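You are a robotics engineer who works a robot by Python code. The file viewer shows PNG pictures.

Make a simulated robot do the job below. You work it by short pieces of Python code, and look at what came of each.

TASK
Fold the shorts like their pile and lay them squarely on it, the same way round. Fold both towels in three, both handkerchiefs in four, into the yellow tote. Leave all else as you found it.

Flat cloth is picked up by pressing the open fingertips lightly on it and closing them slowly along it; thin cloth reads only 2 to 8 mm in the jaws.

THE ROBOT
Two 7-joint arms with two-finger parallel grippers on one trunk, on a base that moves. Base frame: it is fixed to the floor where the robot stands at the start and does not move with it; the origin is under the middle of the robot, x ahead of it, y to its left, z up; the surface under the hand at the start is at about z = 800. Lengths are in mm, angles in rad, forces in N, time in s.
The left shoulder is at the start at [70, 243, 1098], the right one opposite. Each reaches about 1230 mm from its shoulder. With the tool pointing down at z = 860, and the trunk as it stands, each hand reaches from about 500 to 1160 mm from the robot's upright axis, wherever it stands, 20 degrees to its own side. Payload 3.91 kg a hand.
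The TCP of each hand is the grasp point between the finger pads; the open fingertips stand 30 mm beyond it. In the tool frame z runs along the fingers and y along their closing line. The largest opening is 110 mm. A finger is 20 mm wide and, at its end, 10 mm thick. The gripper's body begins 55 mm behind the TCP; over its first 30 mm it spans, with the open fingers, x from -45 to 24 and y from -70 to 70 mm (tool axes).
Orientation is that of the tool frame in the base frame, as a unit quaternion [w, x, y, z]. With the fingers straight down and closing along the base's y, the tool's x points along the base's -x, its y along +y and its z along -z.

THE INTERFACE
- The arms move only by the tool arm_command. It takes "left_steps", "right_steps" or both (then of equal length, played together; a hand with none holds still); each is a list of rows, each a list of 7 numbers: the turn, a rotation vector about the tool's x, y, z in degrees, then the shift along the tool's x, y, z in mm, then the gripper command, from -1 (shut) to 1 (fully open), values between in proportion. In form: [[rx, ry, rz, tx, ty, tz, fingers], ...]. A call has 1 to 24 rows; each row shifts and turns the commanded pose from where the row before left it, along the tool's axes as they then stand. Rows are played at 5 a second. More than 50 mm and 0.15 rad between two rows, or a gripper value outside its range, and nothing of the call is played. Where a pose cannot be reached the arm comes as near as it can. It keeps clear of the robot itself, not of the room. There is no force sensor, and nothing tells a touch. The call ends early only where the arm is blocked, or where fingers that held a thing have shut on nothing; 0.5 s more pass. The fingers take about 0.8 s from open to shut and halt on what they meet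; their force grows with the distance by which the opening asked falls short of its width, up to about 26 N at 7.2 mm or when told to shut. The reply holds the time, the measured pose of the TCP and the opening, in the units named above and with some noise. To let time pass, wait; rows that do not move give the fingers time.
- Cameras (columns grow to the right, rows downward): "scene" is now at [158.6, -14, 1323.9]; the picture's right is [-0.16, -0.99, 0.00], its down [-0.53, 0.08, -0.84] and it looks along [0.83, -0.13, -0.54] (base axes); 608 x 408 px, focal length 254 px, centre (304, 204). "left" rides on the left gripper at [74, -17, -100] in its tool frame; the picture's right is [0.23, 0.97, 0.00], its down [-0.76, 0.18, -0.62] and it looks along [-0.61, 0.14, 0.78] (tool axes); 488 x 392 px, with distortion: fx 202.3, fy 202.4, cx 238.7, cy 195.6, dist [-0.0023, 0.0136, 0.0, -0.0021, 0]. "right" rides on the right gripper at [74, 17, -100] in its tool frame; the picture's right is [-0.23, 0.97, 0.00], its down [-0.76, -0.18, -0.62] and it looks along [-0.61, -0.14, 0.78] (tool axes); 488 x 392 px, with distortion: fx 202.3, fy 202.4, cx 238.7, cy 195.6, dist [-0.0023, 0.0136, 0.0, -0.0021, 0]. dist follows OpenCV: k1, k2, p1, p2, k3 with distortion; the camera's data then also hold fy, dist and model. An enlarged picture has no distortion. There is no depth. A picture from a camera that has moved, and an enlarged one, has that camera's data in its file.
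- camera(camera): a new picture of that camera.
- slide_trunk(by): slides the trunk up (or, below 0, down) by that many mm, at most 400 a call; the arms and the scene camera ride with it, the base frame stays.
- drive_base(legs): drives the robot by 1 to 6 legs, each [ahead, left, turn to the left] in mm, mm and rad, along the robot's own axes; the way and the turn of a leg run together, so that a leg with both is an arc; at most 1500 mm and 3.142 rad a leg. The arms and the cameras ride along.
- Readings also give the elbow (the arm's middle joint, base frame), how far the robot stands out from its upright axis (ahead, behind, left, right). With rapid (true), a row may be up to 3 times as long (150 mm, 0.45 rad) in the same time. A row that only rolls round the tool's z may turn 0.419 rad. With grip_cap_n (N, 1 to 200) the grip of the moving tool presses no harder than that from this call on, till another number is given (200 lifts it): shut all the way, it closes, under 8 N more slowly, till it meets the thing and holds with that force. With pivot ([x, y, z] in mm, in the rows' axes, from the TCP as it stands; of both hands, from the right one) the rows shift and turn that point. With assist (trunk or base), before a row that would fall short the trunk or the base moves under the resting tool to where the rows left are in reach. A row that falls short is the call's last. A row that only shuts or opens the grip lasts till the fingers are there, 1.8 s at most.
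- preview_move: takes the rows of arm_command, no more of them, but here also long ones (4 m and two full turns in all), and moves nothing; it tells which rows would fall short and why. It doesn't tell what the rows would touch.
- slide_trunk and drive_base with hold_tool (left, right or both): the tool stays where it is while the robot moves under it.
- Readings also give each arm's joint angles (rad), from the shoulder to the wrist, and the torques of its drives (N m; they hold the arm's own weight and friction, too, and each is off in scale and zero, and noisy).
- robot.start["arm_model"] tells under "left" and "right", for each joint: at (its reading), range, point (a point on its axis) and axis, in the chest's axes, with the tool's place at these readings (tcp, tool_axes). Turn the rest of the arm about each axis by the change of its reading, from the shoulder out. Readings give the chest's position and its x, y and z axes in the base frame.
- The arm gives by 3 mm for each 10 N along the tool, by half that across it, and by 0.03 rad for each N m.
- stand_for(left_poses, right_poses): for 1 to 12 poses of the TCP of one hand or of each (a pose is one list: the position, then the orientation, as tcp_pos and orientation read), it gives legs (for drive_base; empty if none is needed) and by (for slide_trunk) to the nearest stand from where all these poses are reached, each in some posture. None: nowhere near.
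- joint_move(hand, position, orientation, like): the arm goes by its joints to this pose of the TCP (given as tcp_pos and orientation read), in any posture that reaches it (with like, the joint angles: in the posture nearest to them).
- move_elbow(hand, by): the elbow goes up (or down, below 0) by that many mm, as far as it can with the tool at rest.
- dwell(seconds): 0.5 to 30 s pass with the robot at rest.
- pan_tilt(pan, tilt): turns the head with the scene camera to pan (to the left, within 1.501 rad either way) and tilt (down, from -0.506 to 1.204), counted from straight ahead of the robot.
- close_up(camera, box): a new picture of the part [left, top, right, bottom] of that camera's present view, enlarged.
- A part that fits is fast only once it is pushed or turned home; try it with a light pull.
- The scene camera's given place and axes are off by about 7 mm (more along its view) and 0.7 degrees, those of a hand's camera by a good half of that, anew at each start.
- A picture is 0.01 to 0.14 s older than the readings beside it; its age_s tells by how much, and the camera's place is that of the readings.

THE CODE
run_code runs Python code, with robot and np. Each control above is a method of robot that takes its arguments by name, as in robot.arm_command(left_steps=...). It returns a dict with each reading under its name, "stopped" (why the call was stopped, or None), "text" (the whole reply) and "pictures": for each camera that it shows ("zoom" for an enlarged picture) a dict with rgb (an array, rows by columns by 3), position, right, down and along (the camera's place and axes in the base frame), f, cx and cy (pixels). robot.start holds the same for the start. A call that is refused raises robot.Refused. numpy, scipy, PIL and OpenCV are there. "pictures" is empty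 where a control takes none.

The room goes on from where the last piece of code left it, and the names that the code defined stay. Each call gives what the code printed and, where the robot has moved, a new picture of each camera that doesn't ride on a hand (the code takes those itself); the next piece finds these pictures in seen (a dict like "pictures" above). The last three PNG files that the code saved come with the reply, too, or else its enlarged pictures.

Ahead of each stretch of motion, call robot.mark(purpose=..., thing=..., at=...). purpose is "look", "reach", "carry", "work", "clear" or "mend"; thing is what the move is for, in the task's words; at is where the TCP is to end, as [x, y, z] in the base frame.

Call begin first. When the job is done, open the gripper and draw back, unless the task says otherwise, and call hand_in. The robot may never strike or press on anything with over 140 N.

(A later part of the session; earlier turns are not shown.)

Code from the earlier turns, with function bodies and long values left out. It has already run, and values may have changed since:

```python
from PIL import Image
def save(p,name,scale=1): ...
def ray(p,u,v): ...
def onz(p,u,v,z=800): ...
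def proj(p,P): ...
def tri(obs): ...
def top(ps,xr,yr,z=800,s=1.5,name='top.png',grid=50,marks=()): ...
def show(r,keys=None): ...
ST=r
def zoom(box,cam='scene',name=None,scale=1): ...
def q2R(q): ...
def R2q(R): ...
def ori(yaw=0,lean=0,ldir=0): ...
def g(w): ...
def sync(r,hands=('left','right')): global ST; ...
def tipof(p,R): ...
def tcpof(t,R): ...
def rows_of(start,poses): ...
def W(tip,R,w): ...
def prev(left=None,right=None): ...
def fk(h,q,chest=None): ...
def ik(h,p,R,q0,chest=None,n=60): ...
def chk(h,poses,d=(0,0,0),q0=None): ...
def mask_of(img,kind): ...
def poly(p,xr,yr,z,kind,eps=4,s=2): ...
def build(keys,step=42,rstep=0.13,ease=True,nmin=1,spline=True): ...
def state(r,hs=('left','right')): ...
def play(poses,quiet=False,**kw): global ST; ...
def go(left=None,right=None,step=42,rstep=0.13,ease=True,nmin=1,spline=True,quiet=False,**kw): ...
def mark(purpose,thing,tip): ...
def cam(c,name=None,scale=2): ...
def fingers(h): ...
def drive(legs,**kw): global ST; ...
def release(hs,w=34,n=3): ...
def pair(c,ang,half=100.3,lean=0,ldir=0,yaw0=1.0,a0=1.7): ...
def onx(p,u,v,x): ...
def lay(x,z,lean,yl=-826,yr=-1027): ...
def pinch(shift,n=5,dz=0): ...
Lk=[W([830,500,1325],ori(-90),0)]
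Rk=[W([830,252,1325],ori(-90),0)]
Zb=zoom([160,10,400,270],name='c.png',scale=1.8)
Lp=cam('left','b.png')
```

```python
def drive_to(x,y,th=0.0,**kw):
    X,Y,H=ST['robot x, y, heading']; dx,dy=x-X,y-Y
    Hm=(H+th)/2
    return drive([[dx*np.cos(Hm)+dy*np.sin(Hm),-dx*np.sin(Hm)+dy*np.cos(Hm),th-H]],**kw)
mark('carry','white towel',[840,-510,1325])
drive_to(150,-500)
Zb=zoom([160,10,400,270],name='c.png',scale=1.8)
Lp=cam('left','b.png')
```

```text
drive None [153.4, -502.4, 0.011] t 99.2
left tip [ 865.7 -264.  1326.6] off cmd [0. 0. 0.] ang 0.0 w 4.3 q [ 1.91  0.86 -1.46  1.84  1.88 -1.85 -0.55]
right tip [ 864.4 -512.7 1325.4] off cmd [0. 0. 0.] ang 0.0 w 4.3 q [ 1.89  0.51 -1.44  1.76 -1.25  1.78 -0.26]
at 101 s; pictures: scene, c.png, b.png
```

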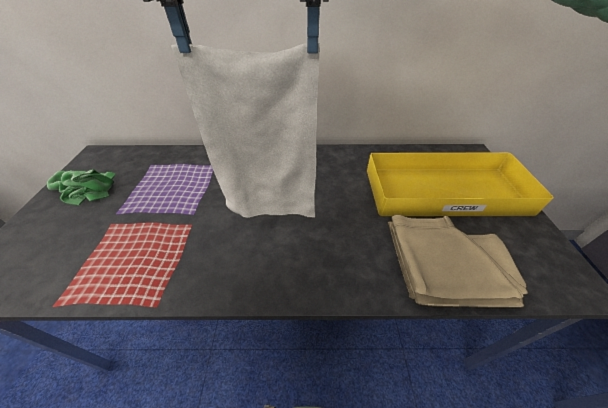

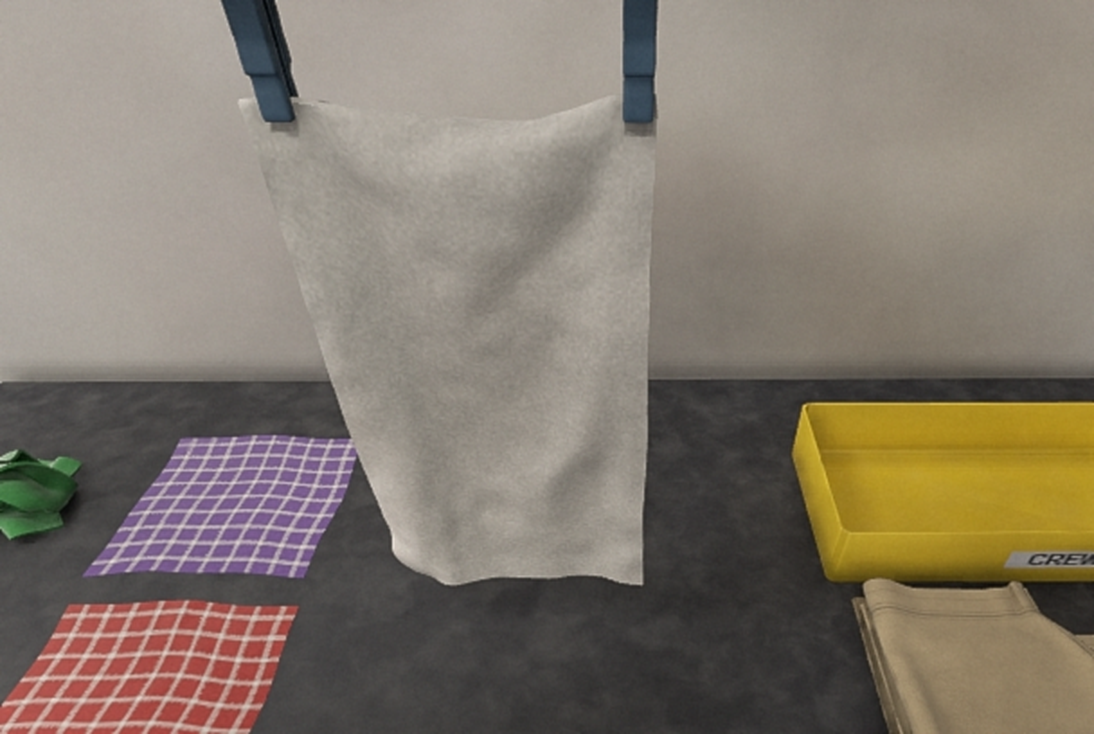

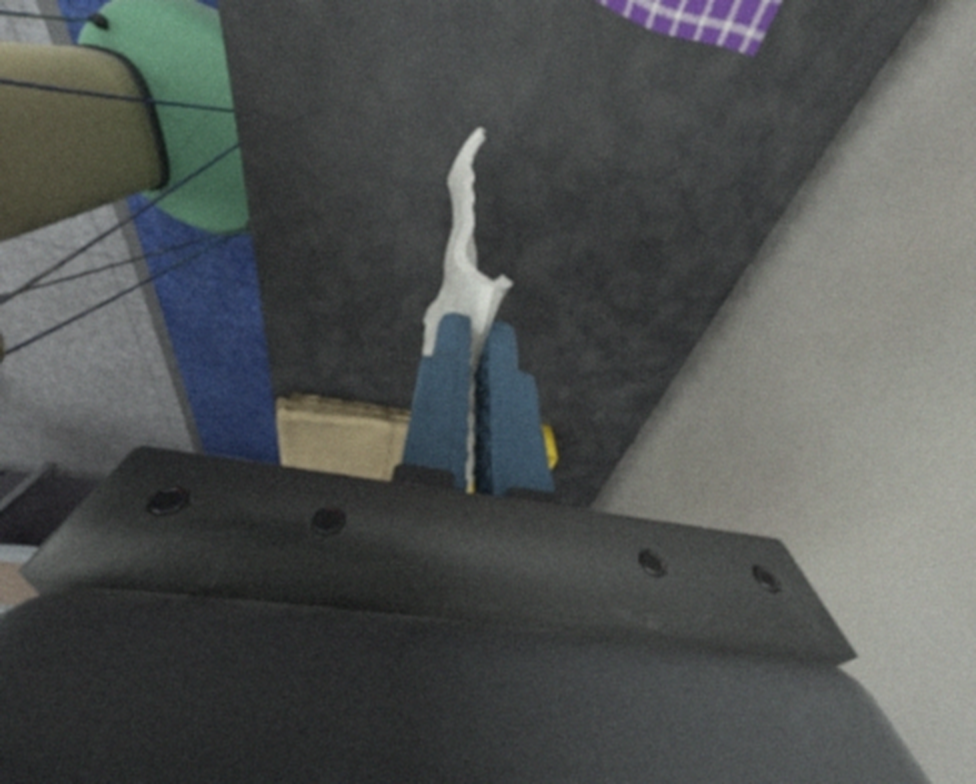

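```python
def two(x,z,lean=0,ldir=0,yl=-373,yr=-627,w=0,yaw=-90): return W([x,yl,z],ori(yaw,lean,ldir),w),W([x,yr,z],ori(yaw,lean,ldir),w)
def go2(ks,**kw): return go(left=[k[0] for k in ks],right=[k[1] for k in ks],**kw)
def prev2(ks): return prev([k[0] for k in ks],[k[1] for k in ks])
ks=[two(1060,1322,0,0,-345,-597),two(1195,1308),two(1130,1268),two(960,1112),two(775,935)]
r=prev2(ks)
if 'every row' in r['text']:
    mark('work','white towel',[775,-627,935])
    go2(ks,step=36)
    Zb=zoom([190,130,420,330],name='c.png',scale=1.8)
    top(Zb,(680,1260),(-720,-280),805,2,'a.png',20)
    Lp=cam('left','b.png')
```

```text
every row is in reach
t 110.4 rows 33
left tip [ 776.8 -370.4  934. ] off cmd [ 1.7  2.6 -1. ] ang 0.003 w 4.3 q [ 1.49  0.79 -1.72  2.14  1.4  -1.43 -0.22]
right tip [ 776.3 -624.8  934.6] off cmd [ 1.3  2.1 -0.4] ang 0.003 w 4.3 q [ 1.54  0.79 -1.77  2.14 -1.73  1.39 -0.19]
at 111 s; pictures: scene, c.png, a.png, b.png
```

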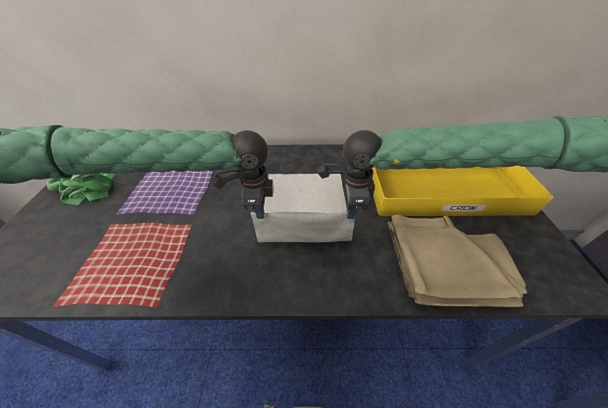

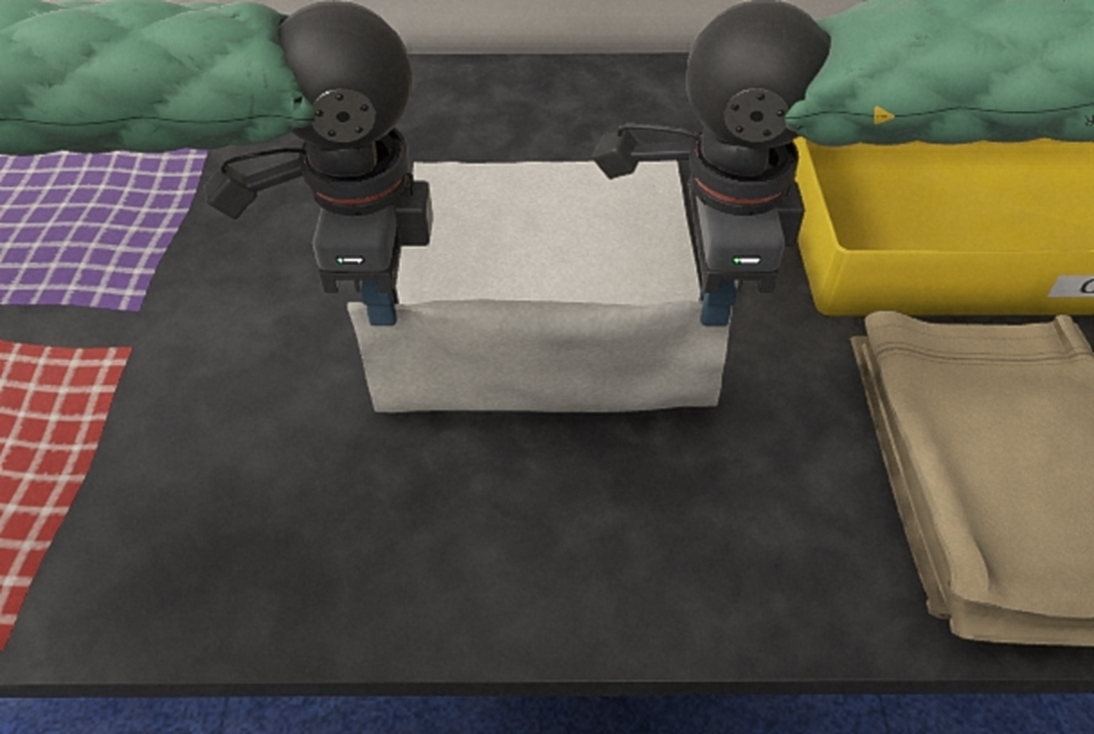

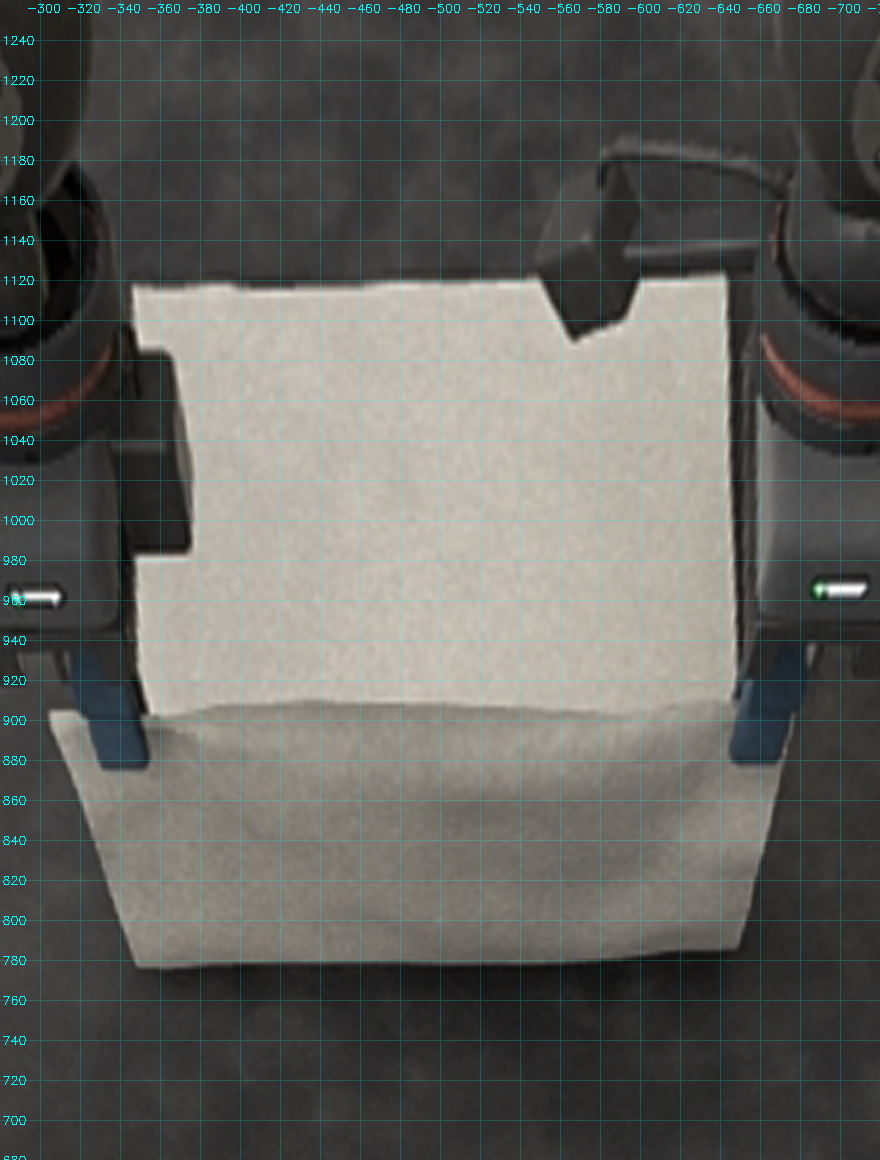

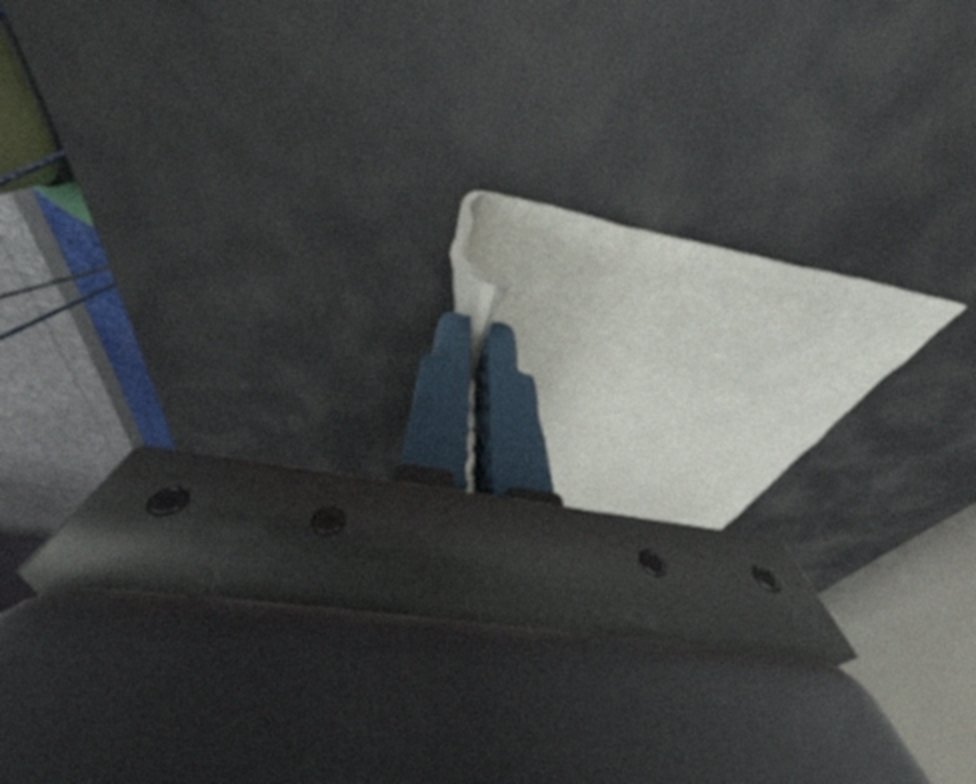

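```python
def two(x,z,lean=0,ldir=0,yl=-373,yr=-627,w=0,yaw=-90,dx=0): return W([x-dx,yl,z],ori(yaw,lean,ldir),w),W([x+dx,yr,z],ori(yaw,lean,ldir),w)
mark('work','white towel',[900,-627,820])
go2([two(832,892,dx=1),two(898,820,dx=2)],step=26)
release(['left','right'],46,3)
mark('reach','white towel',[1104,-624,800])
go2([two(905,860,w=46),two(1030,880,w=42,yl=-368,yr=-626),two(1102,845,w=42,yl=-367,yr=-626,dx=3)],step=36)
Zb=zoom([220,150,400,280],name='c.png',scale=1.8)
top(Zb,(740,1180),(-700,-300),808,2,'a.png',20)
Lp=cam('left');Rp=cam('right')
a=top(Lp,(1040,1160),(-410,-310),805,5,'t1.png',20,fingers('left'))
b=top(Rp,(1040,1160),(-680,-580),805,5,'t2.png',20,fingers('right'))
def join(names,out):
    ims=[np.array(Image.open(n)) for n in names];H=max(i.shape[0] for i in ims)
    Image.fromarray(np.hstack([np.pad(i,((0,H-i.shape[0]),(0,6),(0,0))) for i in ims])).save(out)
    import os
    for n in names: os.remove(n)
join(['t1.png','t2.png'],'b.png')
```

```text
t 112.6 rows 7
left tip [ 898.4 -371.2  818.9] off cmd [ 2.3  1.8 -1.1] ang 0.003 w 4.3 q [ 1.39  0.67 -1.76  1.78  1.35 -1.3  -0.42]
right tip [ 901.7 -624.8  819.5] off cmd [ 1.7  2.1 -0.5] ang 0.003 w 4.3 q [ 1.42  0.67 -1.81  1.78 -1.77  1.27 -0.4 ]
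t 116.2 rows 9
left tip [1101.6 -365.5  843.8] off cmd [ 2.6  1.5 -1.2] ang 0.002 w 42.7 q [ 1.42  0.45 -1.7   1.22  1.5  -1.33 -0.79]
right tip [1106.5 -623.3  844. ] off cmd [ 1.6  2.6 -1. ] ang 0.004 w 42.8 q [ 1.44  0.45 -1.74  1.22 -1.61  1.31 -0.78]
at 116 s; pictures: scene, c.png, a.png, b.png
```

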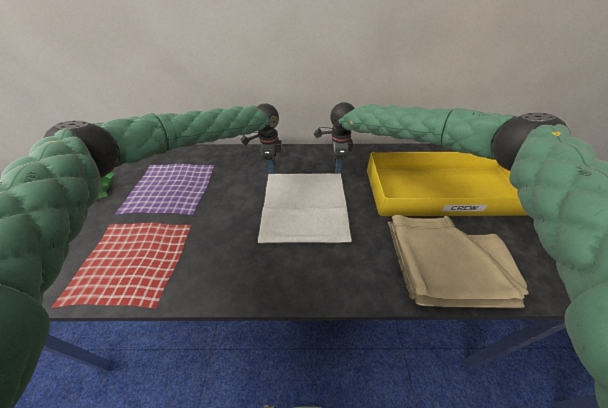

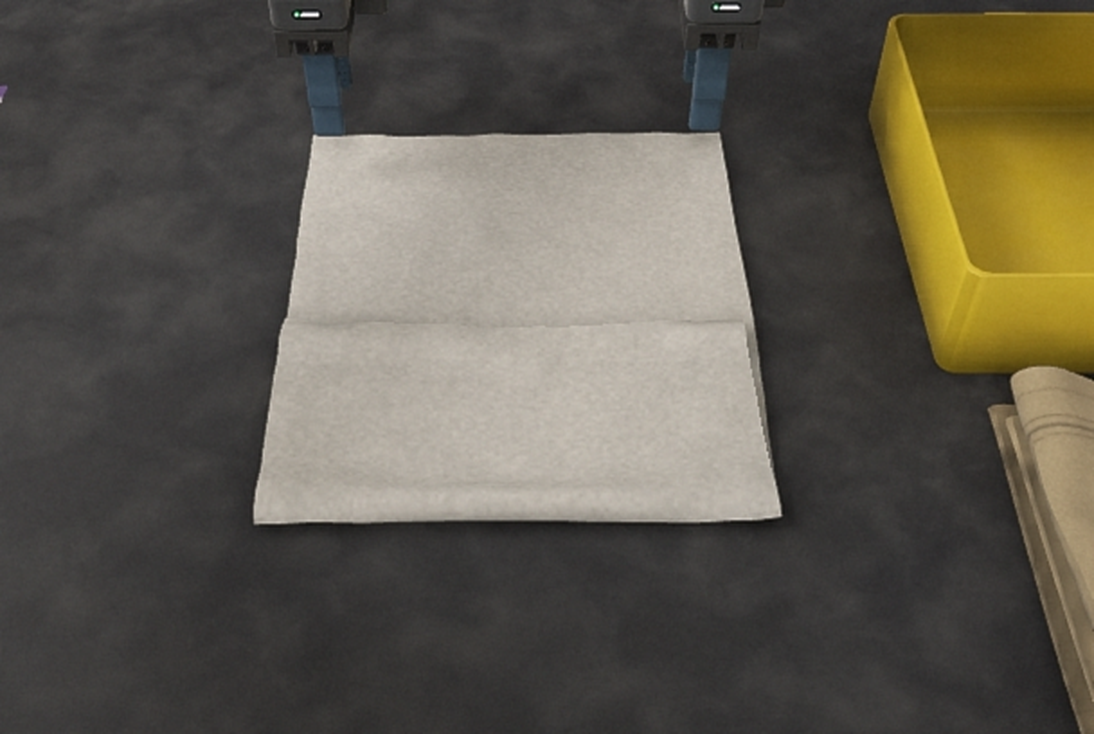

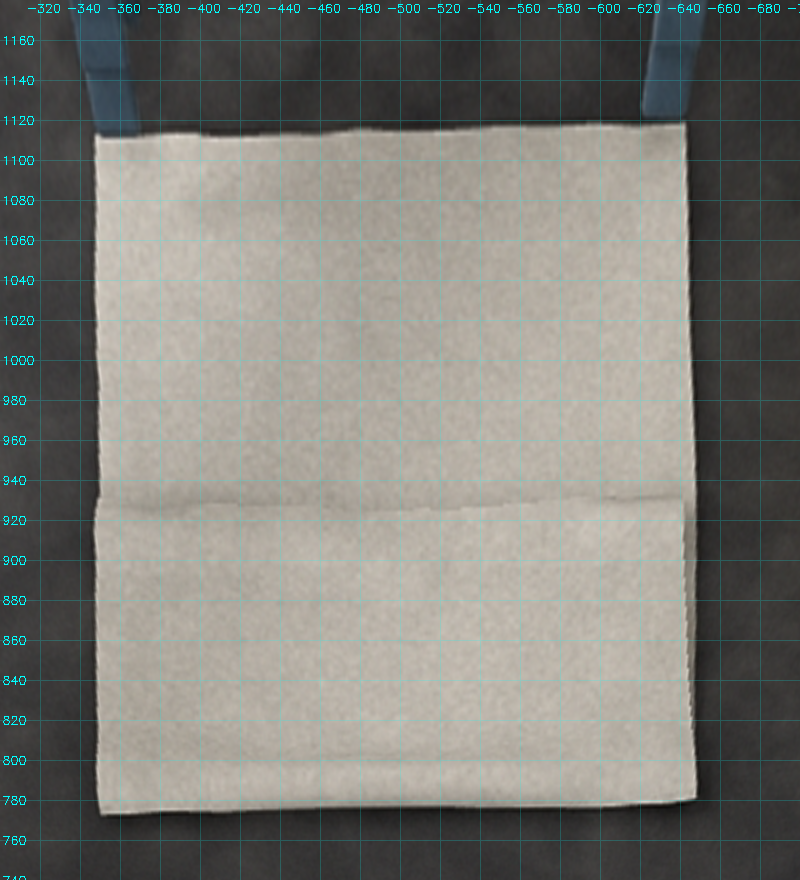

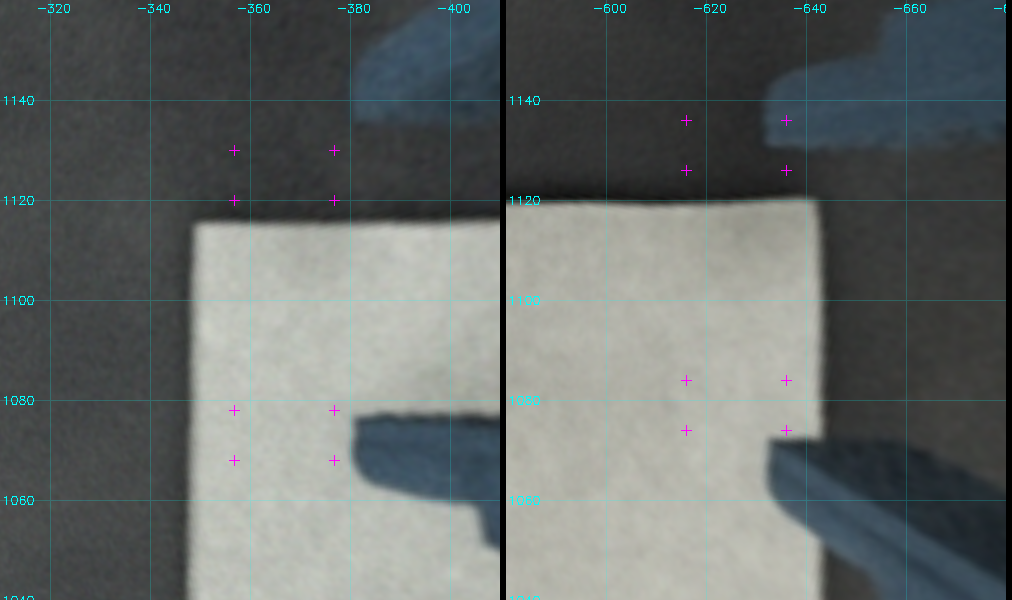

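```python
sync(ST)
go2([two(1099.5,815,w=42,yl=-366,yr=-624,dx=2),two(1099.5,799,w=42,yl=-366,yr=-624,dx=2)],step=16)
mark('work','white towel',[822,-626,828])
pinch({'left':(-12,0),'right':(-12,0)})
go2([two(1075,835,yl=-366,yr=-624,dx=2),two(1020,895,5,180,yl=-366,yr=-624,dx=2),two(950,922,12,180,yl=-367,yr=-625,dx=2),two(880,888,24,180,yl=-367,yr=-626,dx=2),two(822,830,35,180,yl=-367,yr=-627,dx=2)],step=28)
Zb=zoom([220,150,400,280],name='c.png',scale=1.8)
top(Zb,(740,1000),(-700,-300),812,2.5,'a.png',20)
Lp=cam('left','b.png')
```

```text
t 117.4 rows 3
left tip [1097.1 -365.8  803. ] off cmd [-0.3  0.2  4. ] ang 0.003 w 42.8 q [ 1.37  0.44 -1.7   1.18  1.47 -1.3  -0.81]
right tip [1101.4 -624.5  802.7] off cmd [-0.1 -0.3  3.7] ang 0.008 w 42.5 q [ 1.4   0.43 -1.75  1.18 -1.64  1.27 -0.79]
t 118.9 rows 7
left tip [1085.7 -366.1  803.2] off cmd [0.2 0.  4.2] ang 0.003 w 4.5 q [ 1.37  0.45 -1.71  1.23  1.47 -1.29 -0.78]
right tip [1090.5 -624.   802.8] off cmd [0.8 0.  3.8] ang 0.006 w 6.3 q [ 1.4   0.45 -1.75  1.23 -1.65  1.26 -0.75]
t 122.4 rows 14
left tip [ 819.4 -367.   830.1] off cmd [-0.7  0.   0. ] ang 0.006 w 3.4 q [ 1.31  0.8  -1.86  2.2   0.48 -1.3   0.08]
right tip [ 823.6 -627.1  830.2] off cmd [-0.5 -0.2  0.1] ang 0.006 w 4.3 q [ 1.37  0.78 -1.92  2.19 -2.65  1.29  0.14]
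at 123 s; pictures: scene, c.png, a.png, b.png
```

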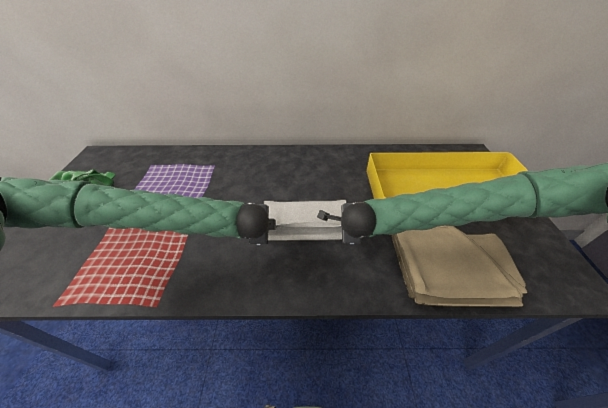

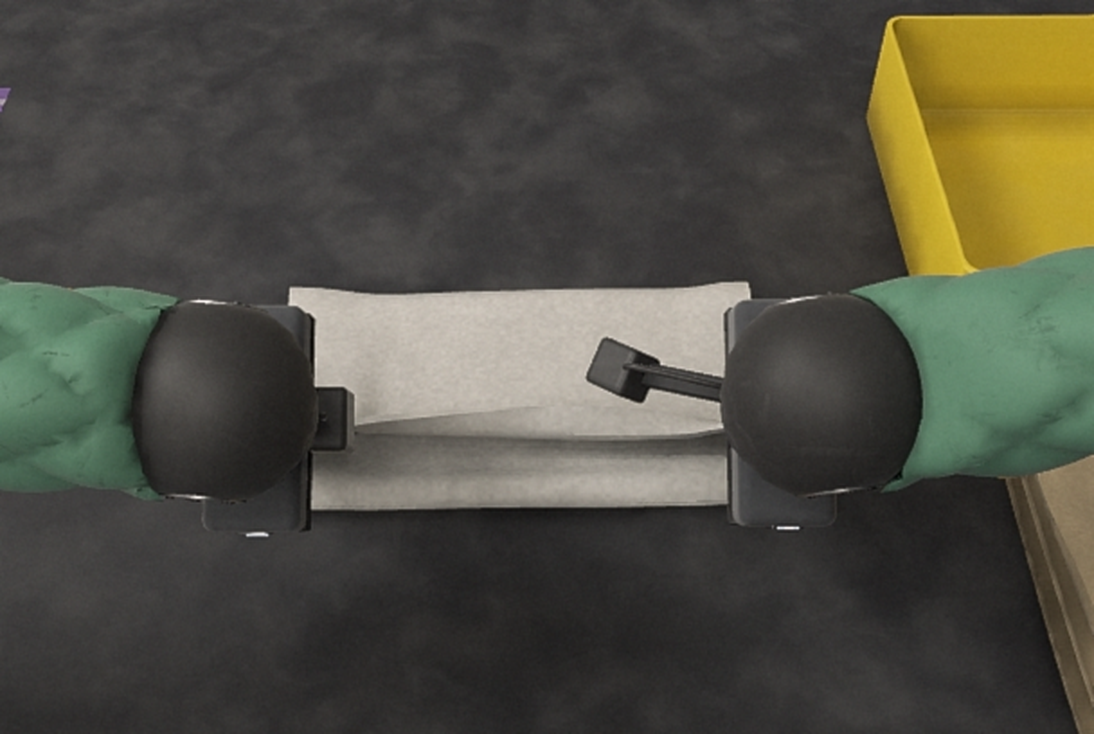

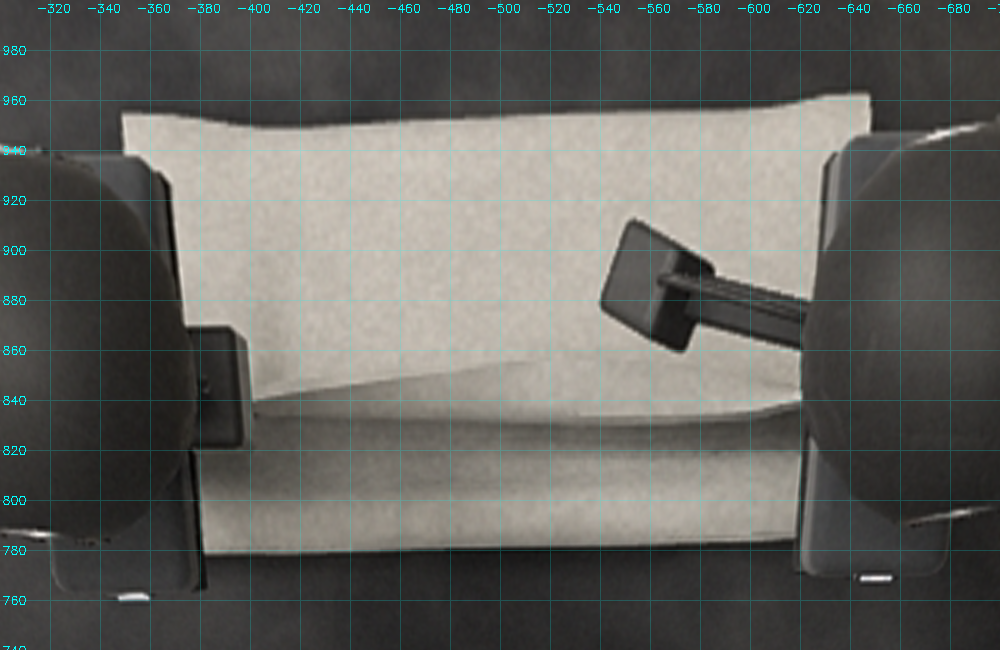

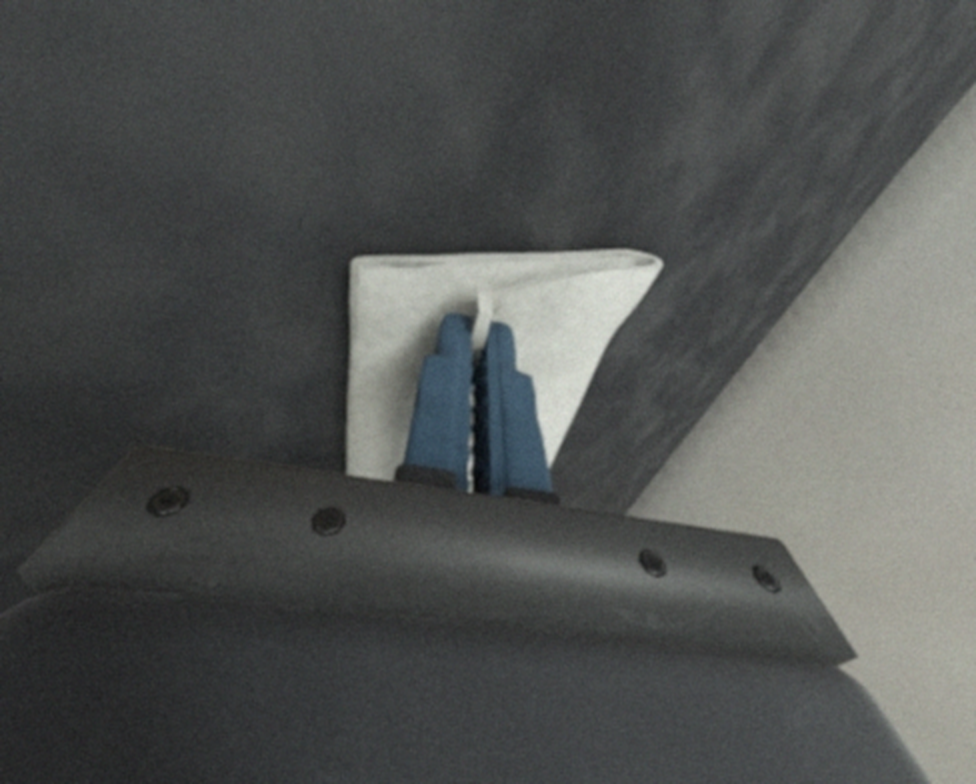

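```python
go2([two(813,829,35,180,yl=-367,yr=-627,dx=2)],step=10,quiet=True)
release(['left','right'],34,3)
mark('reach','white towel',[865,-620,800])
go2([two(795,858,28,180,yl=-367,yr=-627,dx=2,w=42),two(830,885,10,180,yl=-370,yr=-624,dx=2,w=60,yaw=-45),two(862,860,0,180,yl=-374,yr=-621,dx=2,w=60,yaw=0)],step=36,rstep=0.14)
Zb=zoom([220,150,400,280],name='c.png',scale=1.8)
Lp=cam('left');Rp=cam('right')
a=top(Lp,(750,980),(-440,-310),810,4,'t1.png',20,fingers('left'))
b=top(Rp,(750,980),(-690,-560),810,4,'t2.png',20,fingers('right'))
join(['t1.png','t2.png'],'b.png')
```

```text
t 127.7 rows 15
left tip [ 859.9 -373.7  859.8] off cmd [-0.2  0.3 -0.2] ang 0.004 w 59.4 q [ 1.24  0.72 -1.52  1.91  1.26 -1.49  1.18]
right tip [ 864.4 -621.1  859.2] off cmd [ 0.3  0.1 -0.8] ang 0.007 w 59.4 q [ 1.62  0.66 -2.01  1.9  -1.68  1.17 -1.88]
at 128 s; pictures: scene, c.png, b.png
```

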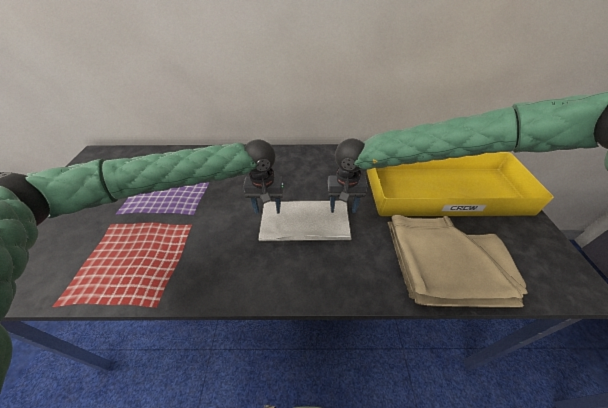

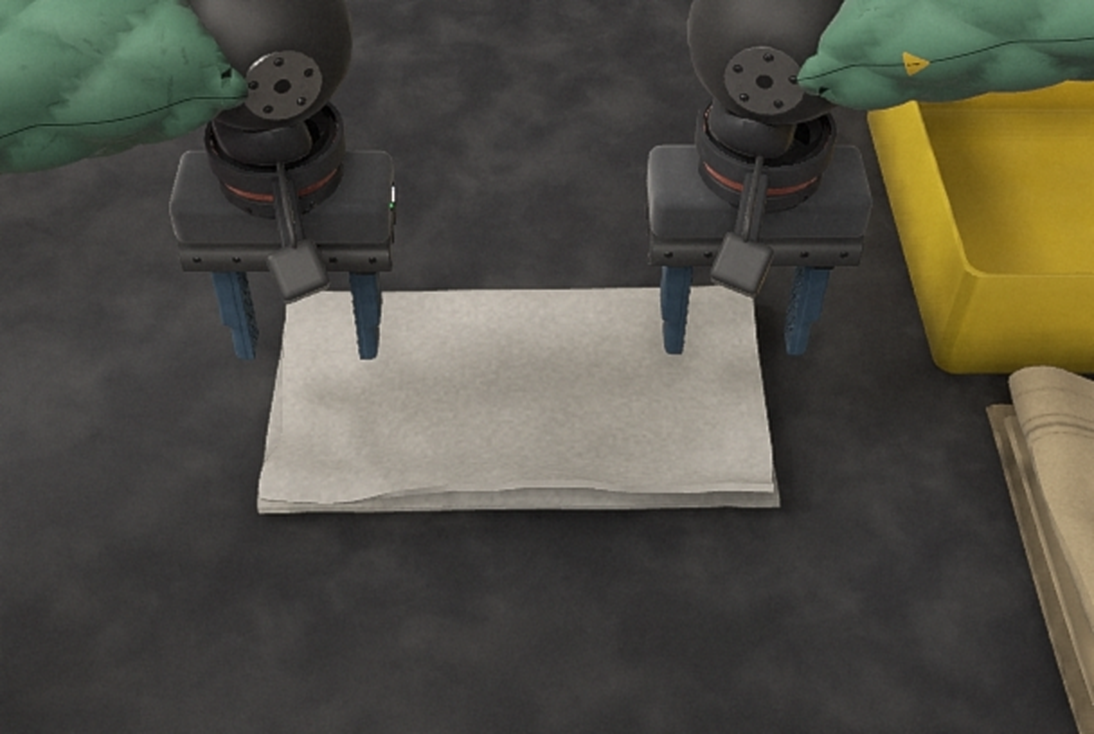

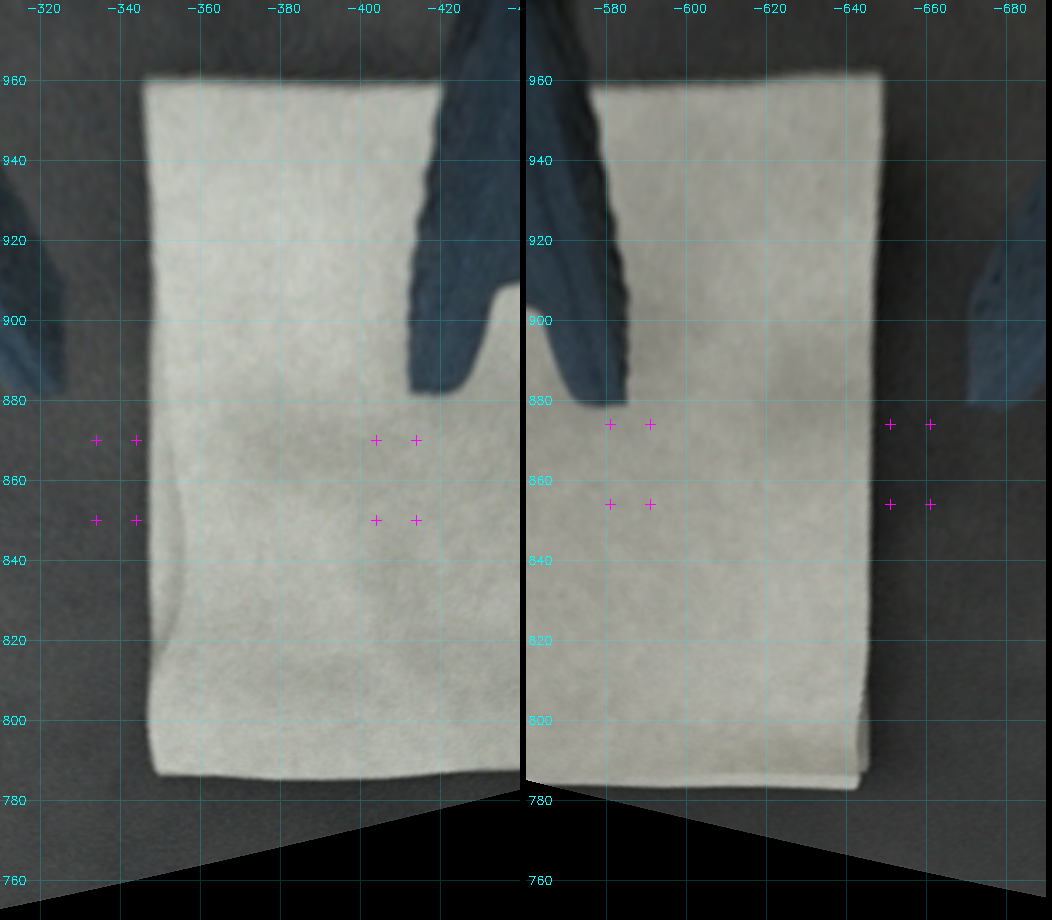

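```python
go2([two(869,820,yl=-382,yr=-612,w=50,yaw=0,dx=1),two(869,800,yl=-382,yr=-612,w=50,yaw=0,dx=1)],step=18)
mark('carry','white towel',[1020,-1040,815])
pinch({'left':(0,-20),'right':(0,20)},n=6)
go2([two(872,880,yl=-402,yr=-592,w=0,yaw=0,dx=1)],step=24)
Zb=zoom([220,150,400,280],name='c.png',scale=1.8)
Lp=cam('left','a.png');Rp=cam('right','b.png')
```

```text
t 129.1 rows 4
left tip [ 868.3 -382.2  807.7] off cmd [ 0.1 -0.1  7.7] ang 0.007 w 49.9 q [ 1.19  0.68 -1.55  1.83  1.22 -1.43  1.16]
right tip [ 870.3 -611.6  807.4] off cmd [0.2 0.3 7.4] ang 0.004 w 50.0 q [ 1.57  0.62 -2.04  1.83 -1.72  1.11 -1.88]
t 130.9 rows 8
left tip [ 869.4 -401.   808.1] off cmd [1.2 1.1 8.1] ang 0.008 w 13.1 q [ 1.19  0.65 -1.54  1.82  1.21 -1.44  1.18]
right tip [ 871.1 -592.6  808. ] off cmd [ 0.9 -0.4  8. ] ang 0.009 w 13.0 q [ 1.56  0.58 -2.03  1.82 -1.72  1.12 -1.86]
t 132.4 rows 4
left tip [ 871.2 -401.2  879.8] off cmd [ 0.   0.9 -0.2] ang 0.007 w 11.7 q [ 1.26  0.67 -1.5   1.88  1.29 -1.52  1.2 ]
right tip [ 873.2 -591.8  879.7] off cmd [ 0.2  0.4 -0.3] ang 0.006 w 9.9 q [ 1.65  0.61 -2.    1.88 -1.64  1.19 -1.86]
at 133 s; pictures: scene, c.png, a.png, b.png
```

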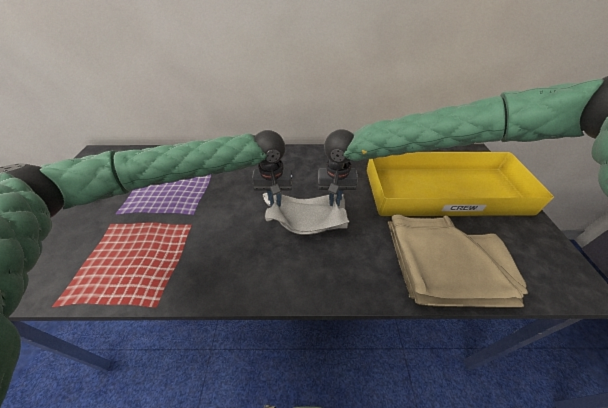

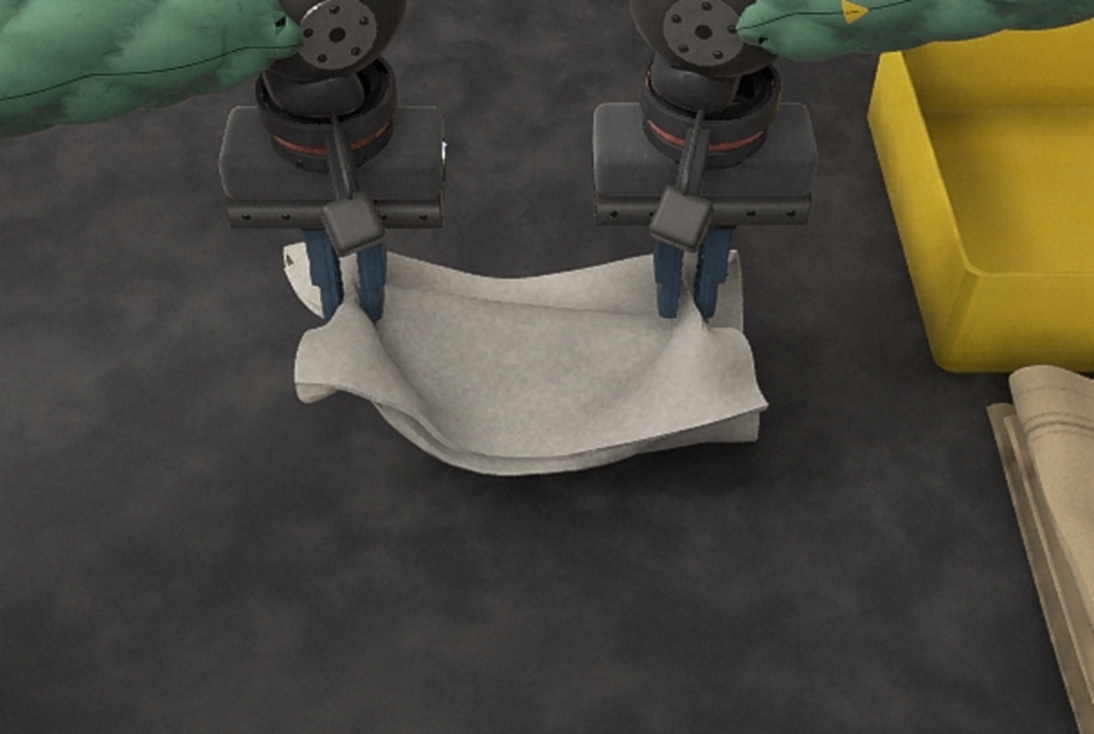

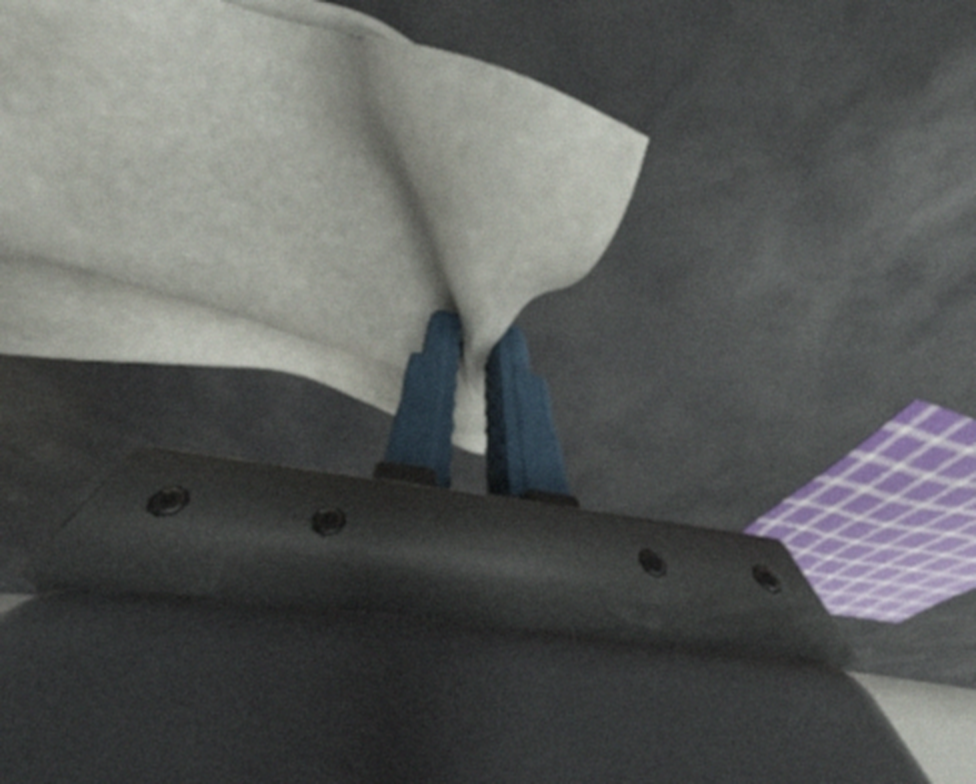

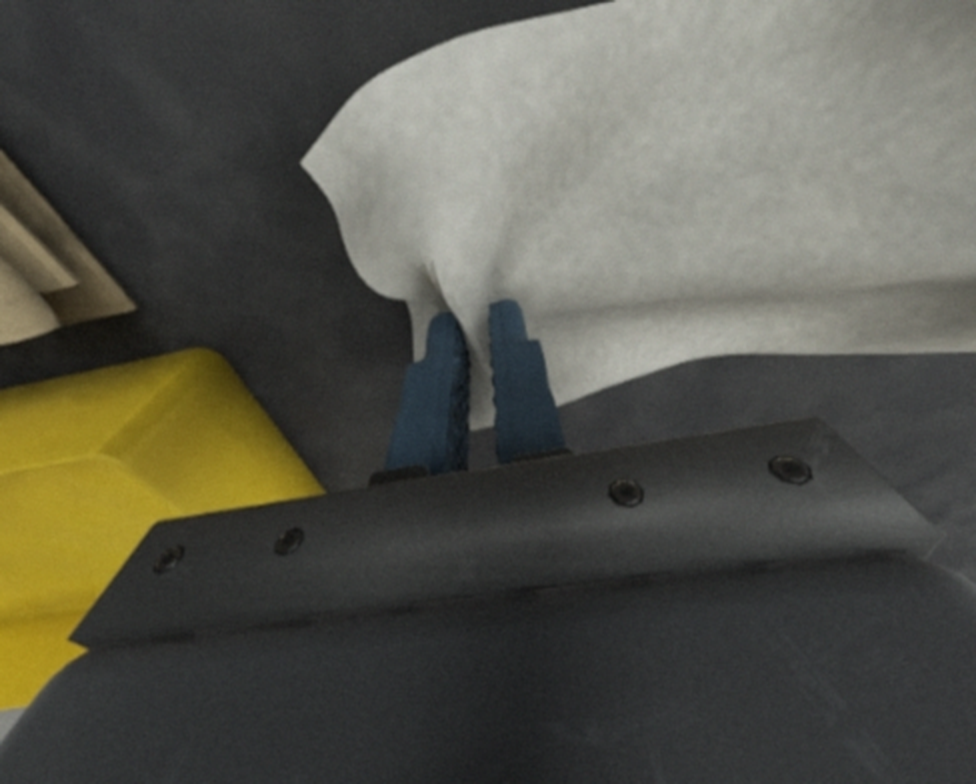

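```python
def t2(x,y,z,w=0,half=95,yaw=0): return two(x,z,yl=y+half,yr=y-half,w=w,yaw=yaw,dx=1)
ks=[t2(900,-540,965),t2(975,-740,990),t2(1020,-935,965),t2(1020,-940,880)]
r=prev2(ks+[t2(1020,-940,812),t2(1020,-940,812,half=117)])
if 'every row' in r['text']:
    go2(ks,step=34)
    Zb=zoom([350,110,560,260],name='c.png',scale=1.8)
    Lp=cam('left','a.png');Rp=cam('right','b.png')
```

```text
every row is in reach
t 137.8 rows 23
left tip [1018.9 -845.4  879.7] off cmd [-0.3 -0.3 -0.3] ang 0.007 w 11.7 q [ 1.33 -0.26 -1.51  0.79  1.31 -1.48  1.04]
right tip [ 1021.1 -1036.    880.9] off cmd [ 0.  -0.8  0.9] ang 0.007 w 9.9 q [ 1.64  0.98 -2.    1.39 -1.48  1.21 -2.75]
at 138 s; pictures: scene, c.png, a.png, b.png
```

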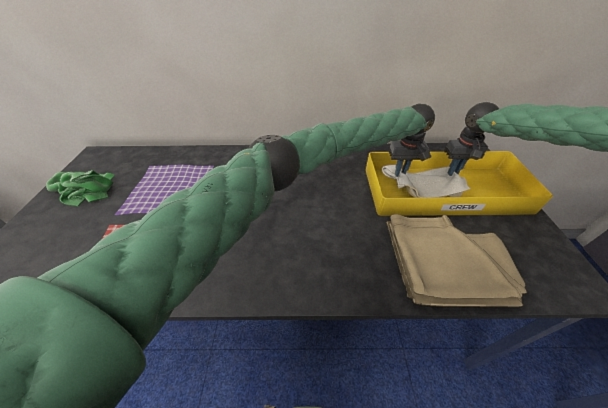

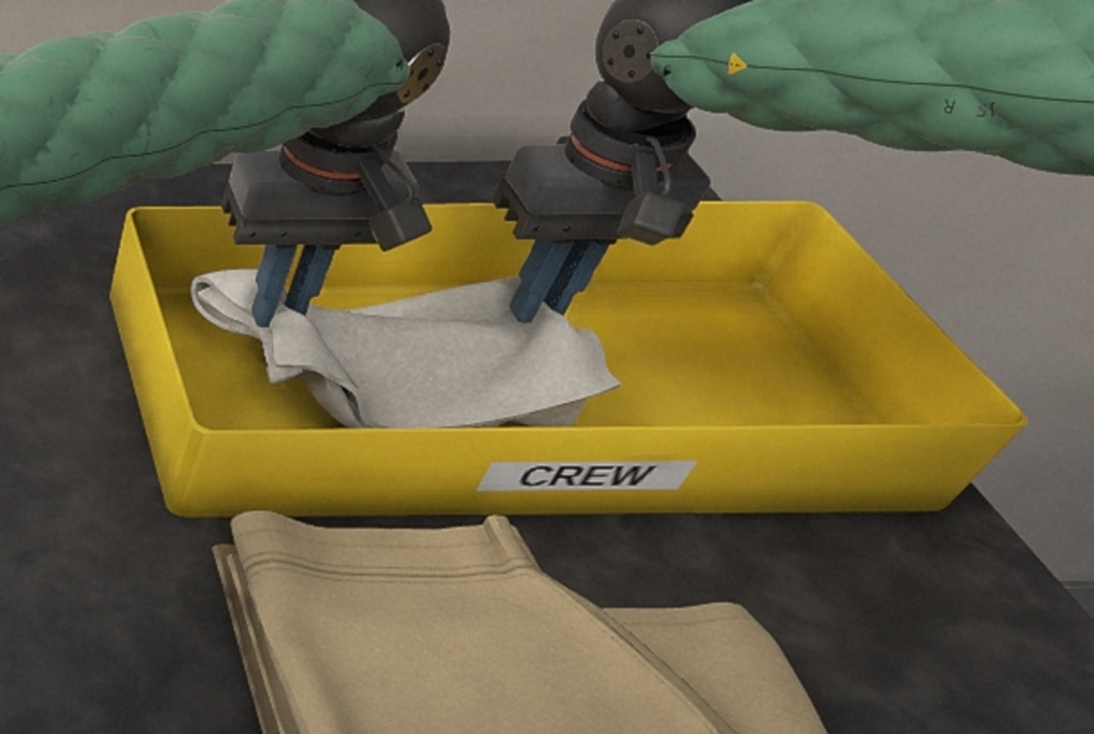

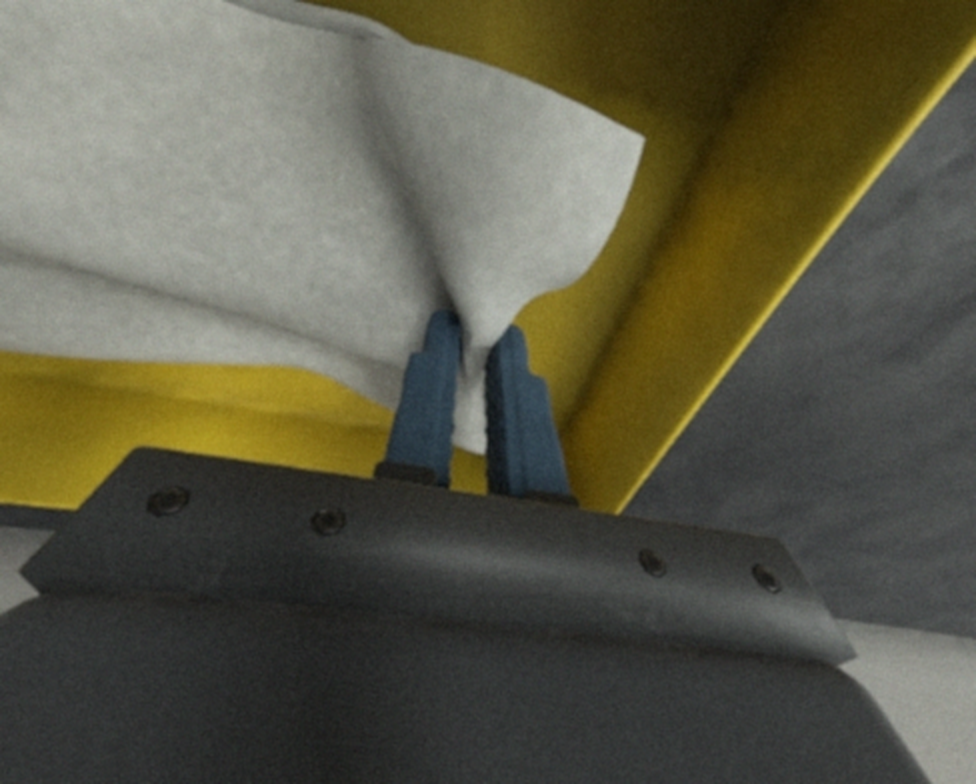

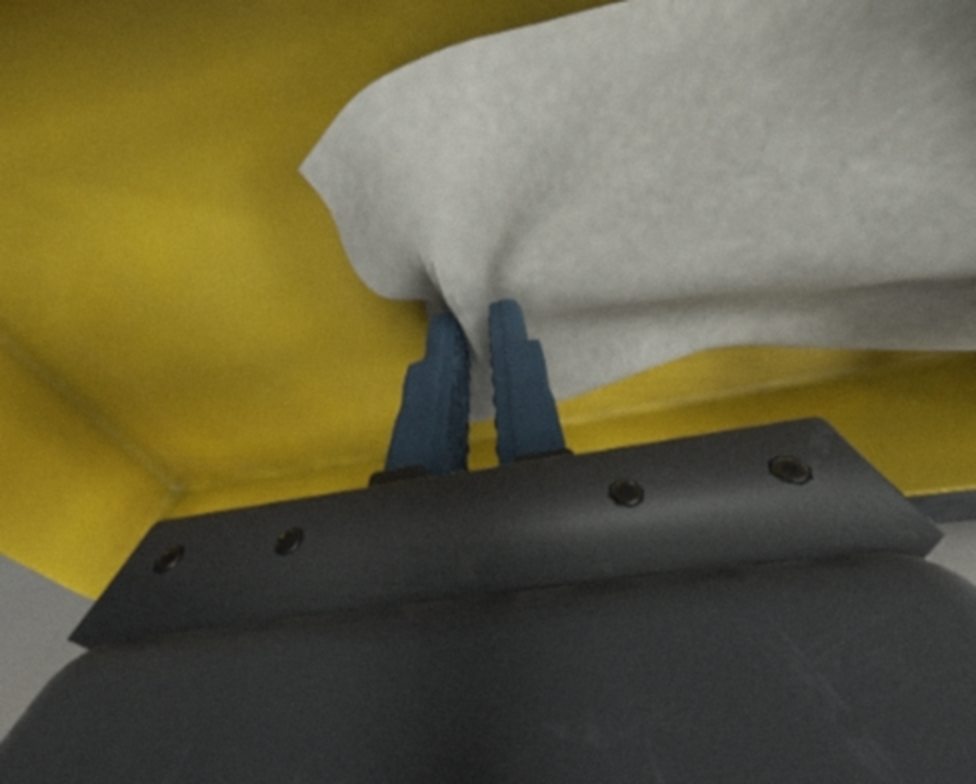

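```python
go2([t2(1024,-940,815)],step=18)
mark('clear','white towel',[1000,-1000,980])
ps=[t2(1024,-940,815,w=w,half=h) for w,h in [(22,99),(31,104),(40,109),(50,114),(50,115)]]
play({'left':[p[0] for p in ps],'right':[p[1] for p in ps]})
go2([t2(1024,-940,870,w=50,half=117),t2(990,-850,975,w=45,half=130,yaw=-15)],step=34)
Zb=zoom([350,110,560,260],name='c.png',scale=1.8)
Rp=cam('right','b.png')
```

```text
t 139.4 rows 4
left tip [1023.5 -845.2  818.8] off cmd [ 0.1 -0.1  3.8] ang 0.013 w 11.5 q [ 1.28 -0.3  -1.54  0.68  1.29 -1.41  0.98]
right tip [ 1025.9 -1036.1   820. ] off cmd [ 0.7 -0.9  5. ] ang 0.009 w 9.9 q [ 1.55  0.94 -1.99  1.32 -1.48  1.13 -2.77]
t 140.6 rows 5
left tip [1023.3 -826.6  815.3] off cmd [ 0.1 -1.4  0.3] ang 0.011 w 50.4 q [ 1.27 -0.25 -1.53  0.76  1.28 -1.41  1.  ]
right tip [ 1025.5 -1056.1   816.2] off cmd [ 0.4 -1.2  1.2] ang 0.006 w 50.0 q [ 1.54  0.96 -1.98  1.3  -1.47  1.13 -2.81]
t 143.4 rows 7
left tip [ 988.8 -717.6  975. ] off cmd [-0.4  2.4 -0. ] ang 0.006 w 46.6 q [ 1.42  0.05 -1.48  1.27  1.39 -1.59  0.93]
right tip [ 990.9 -978.3  976.5] off cmd [-0.1  1.8  1.5] ang 0.005 w 46.8 q [ 1.76  1.02 -1.97  1.57 -1.48  1.33 -2.35]
at 143 s; pictures: scene, c.png, b.png
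```

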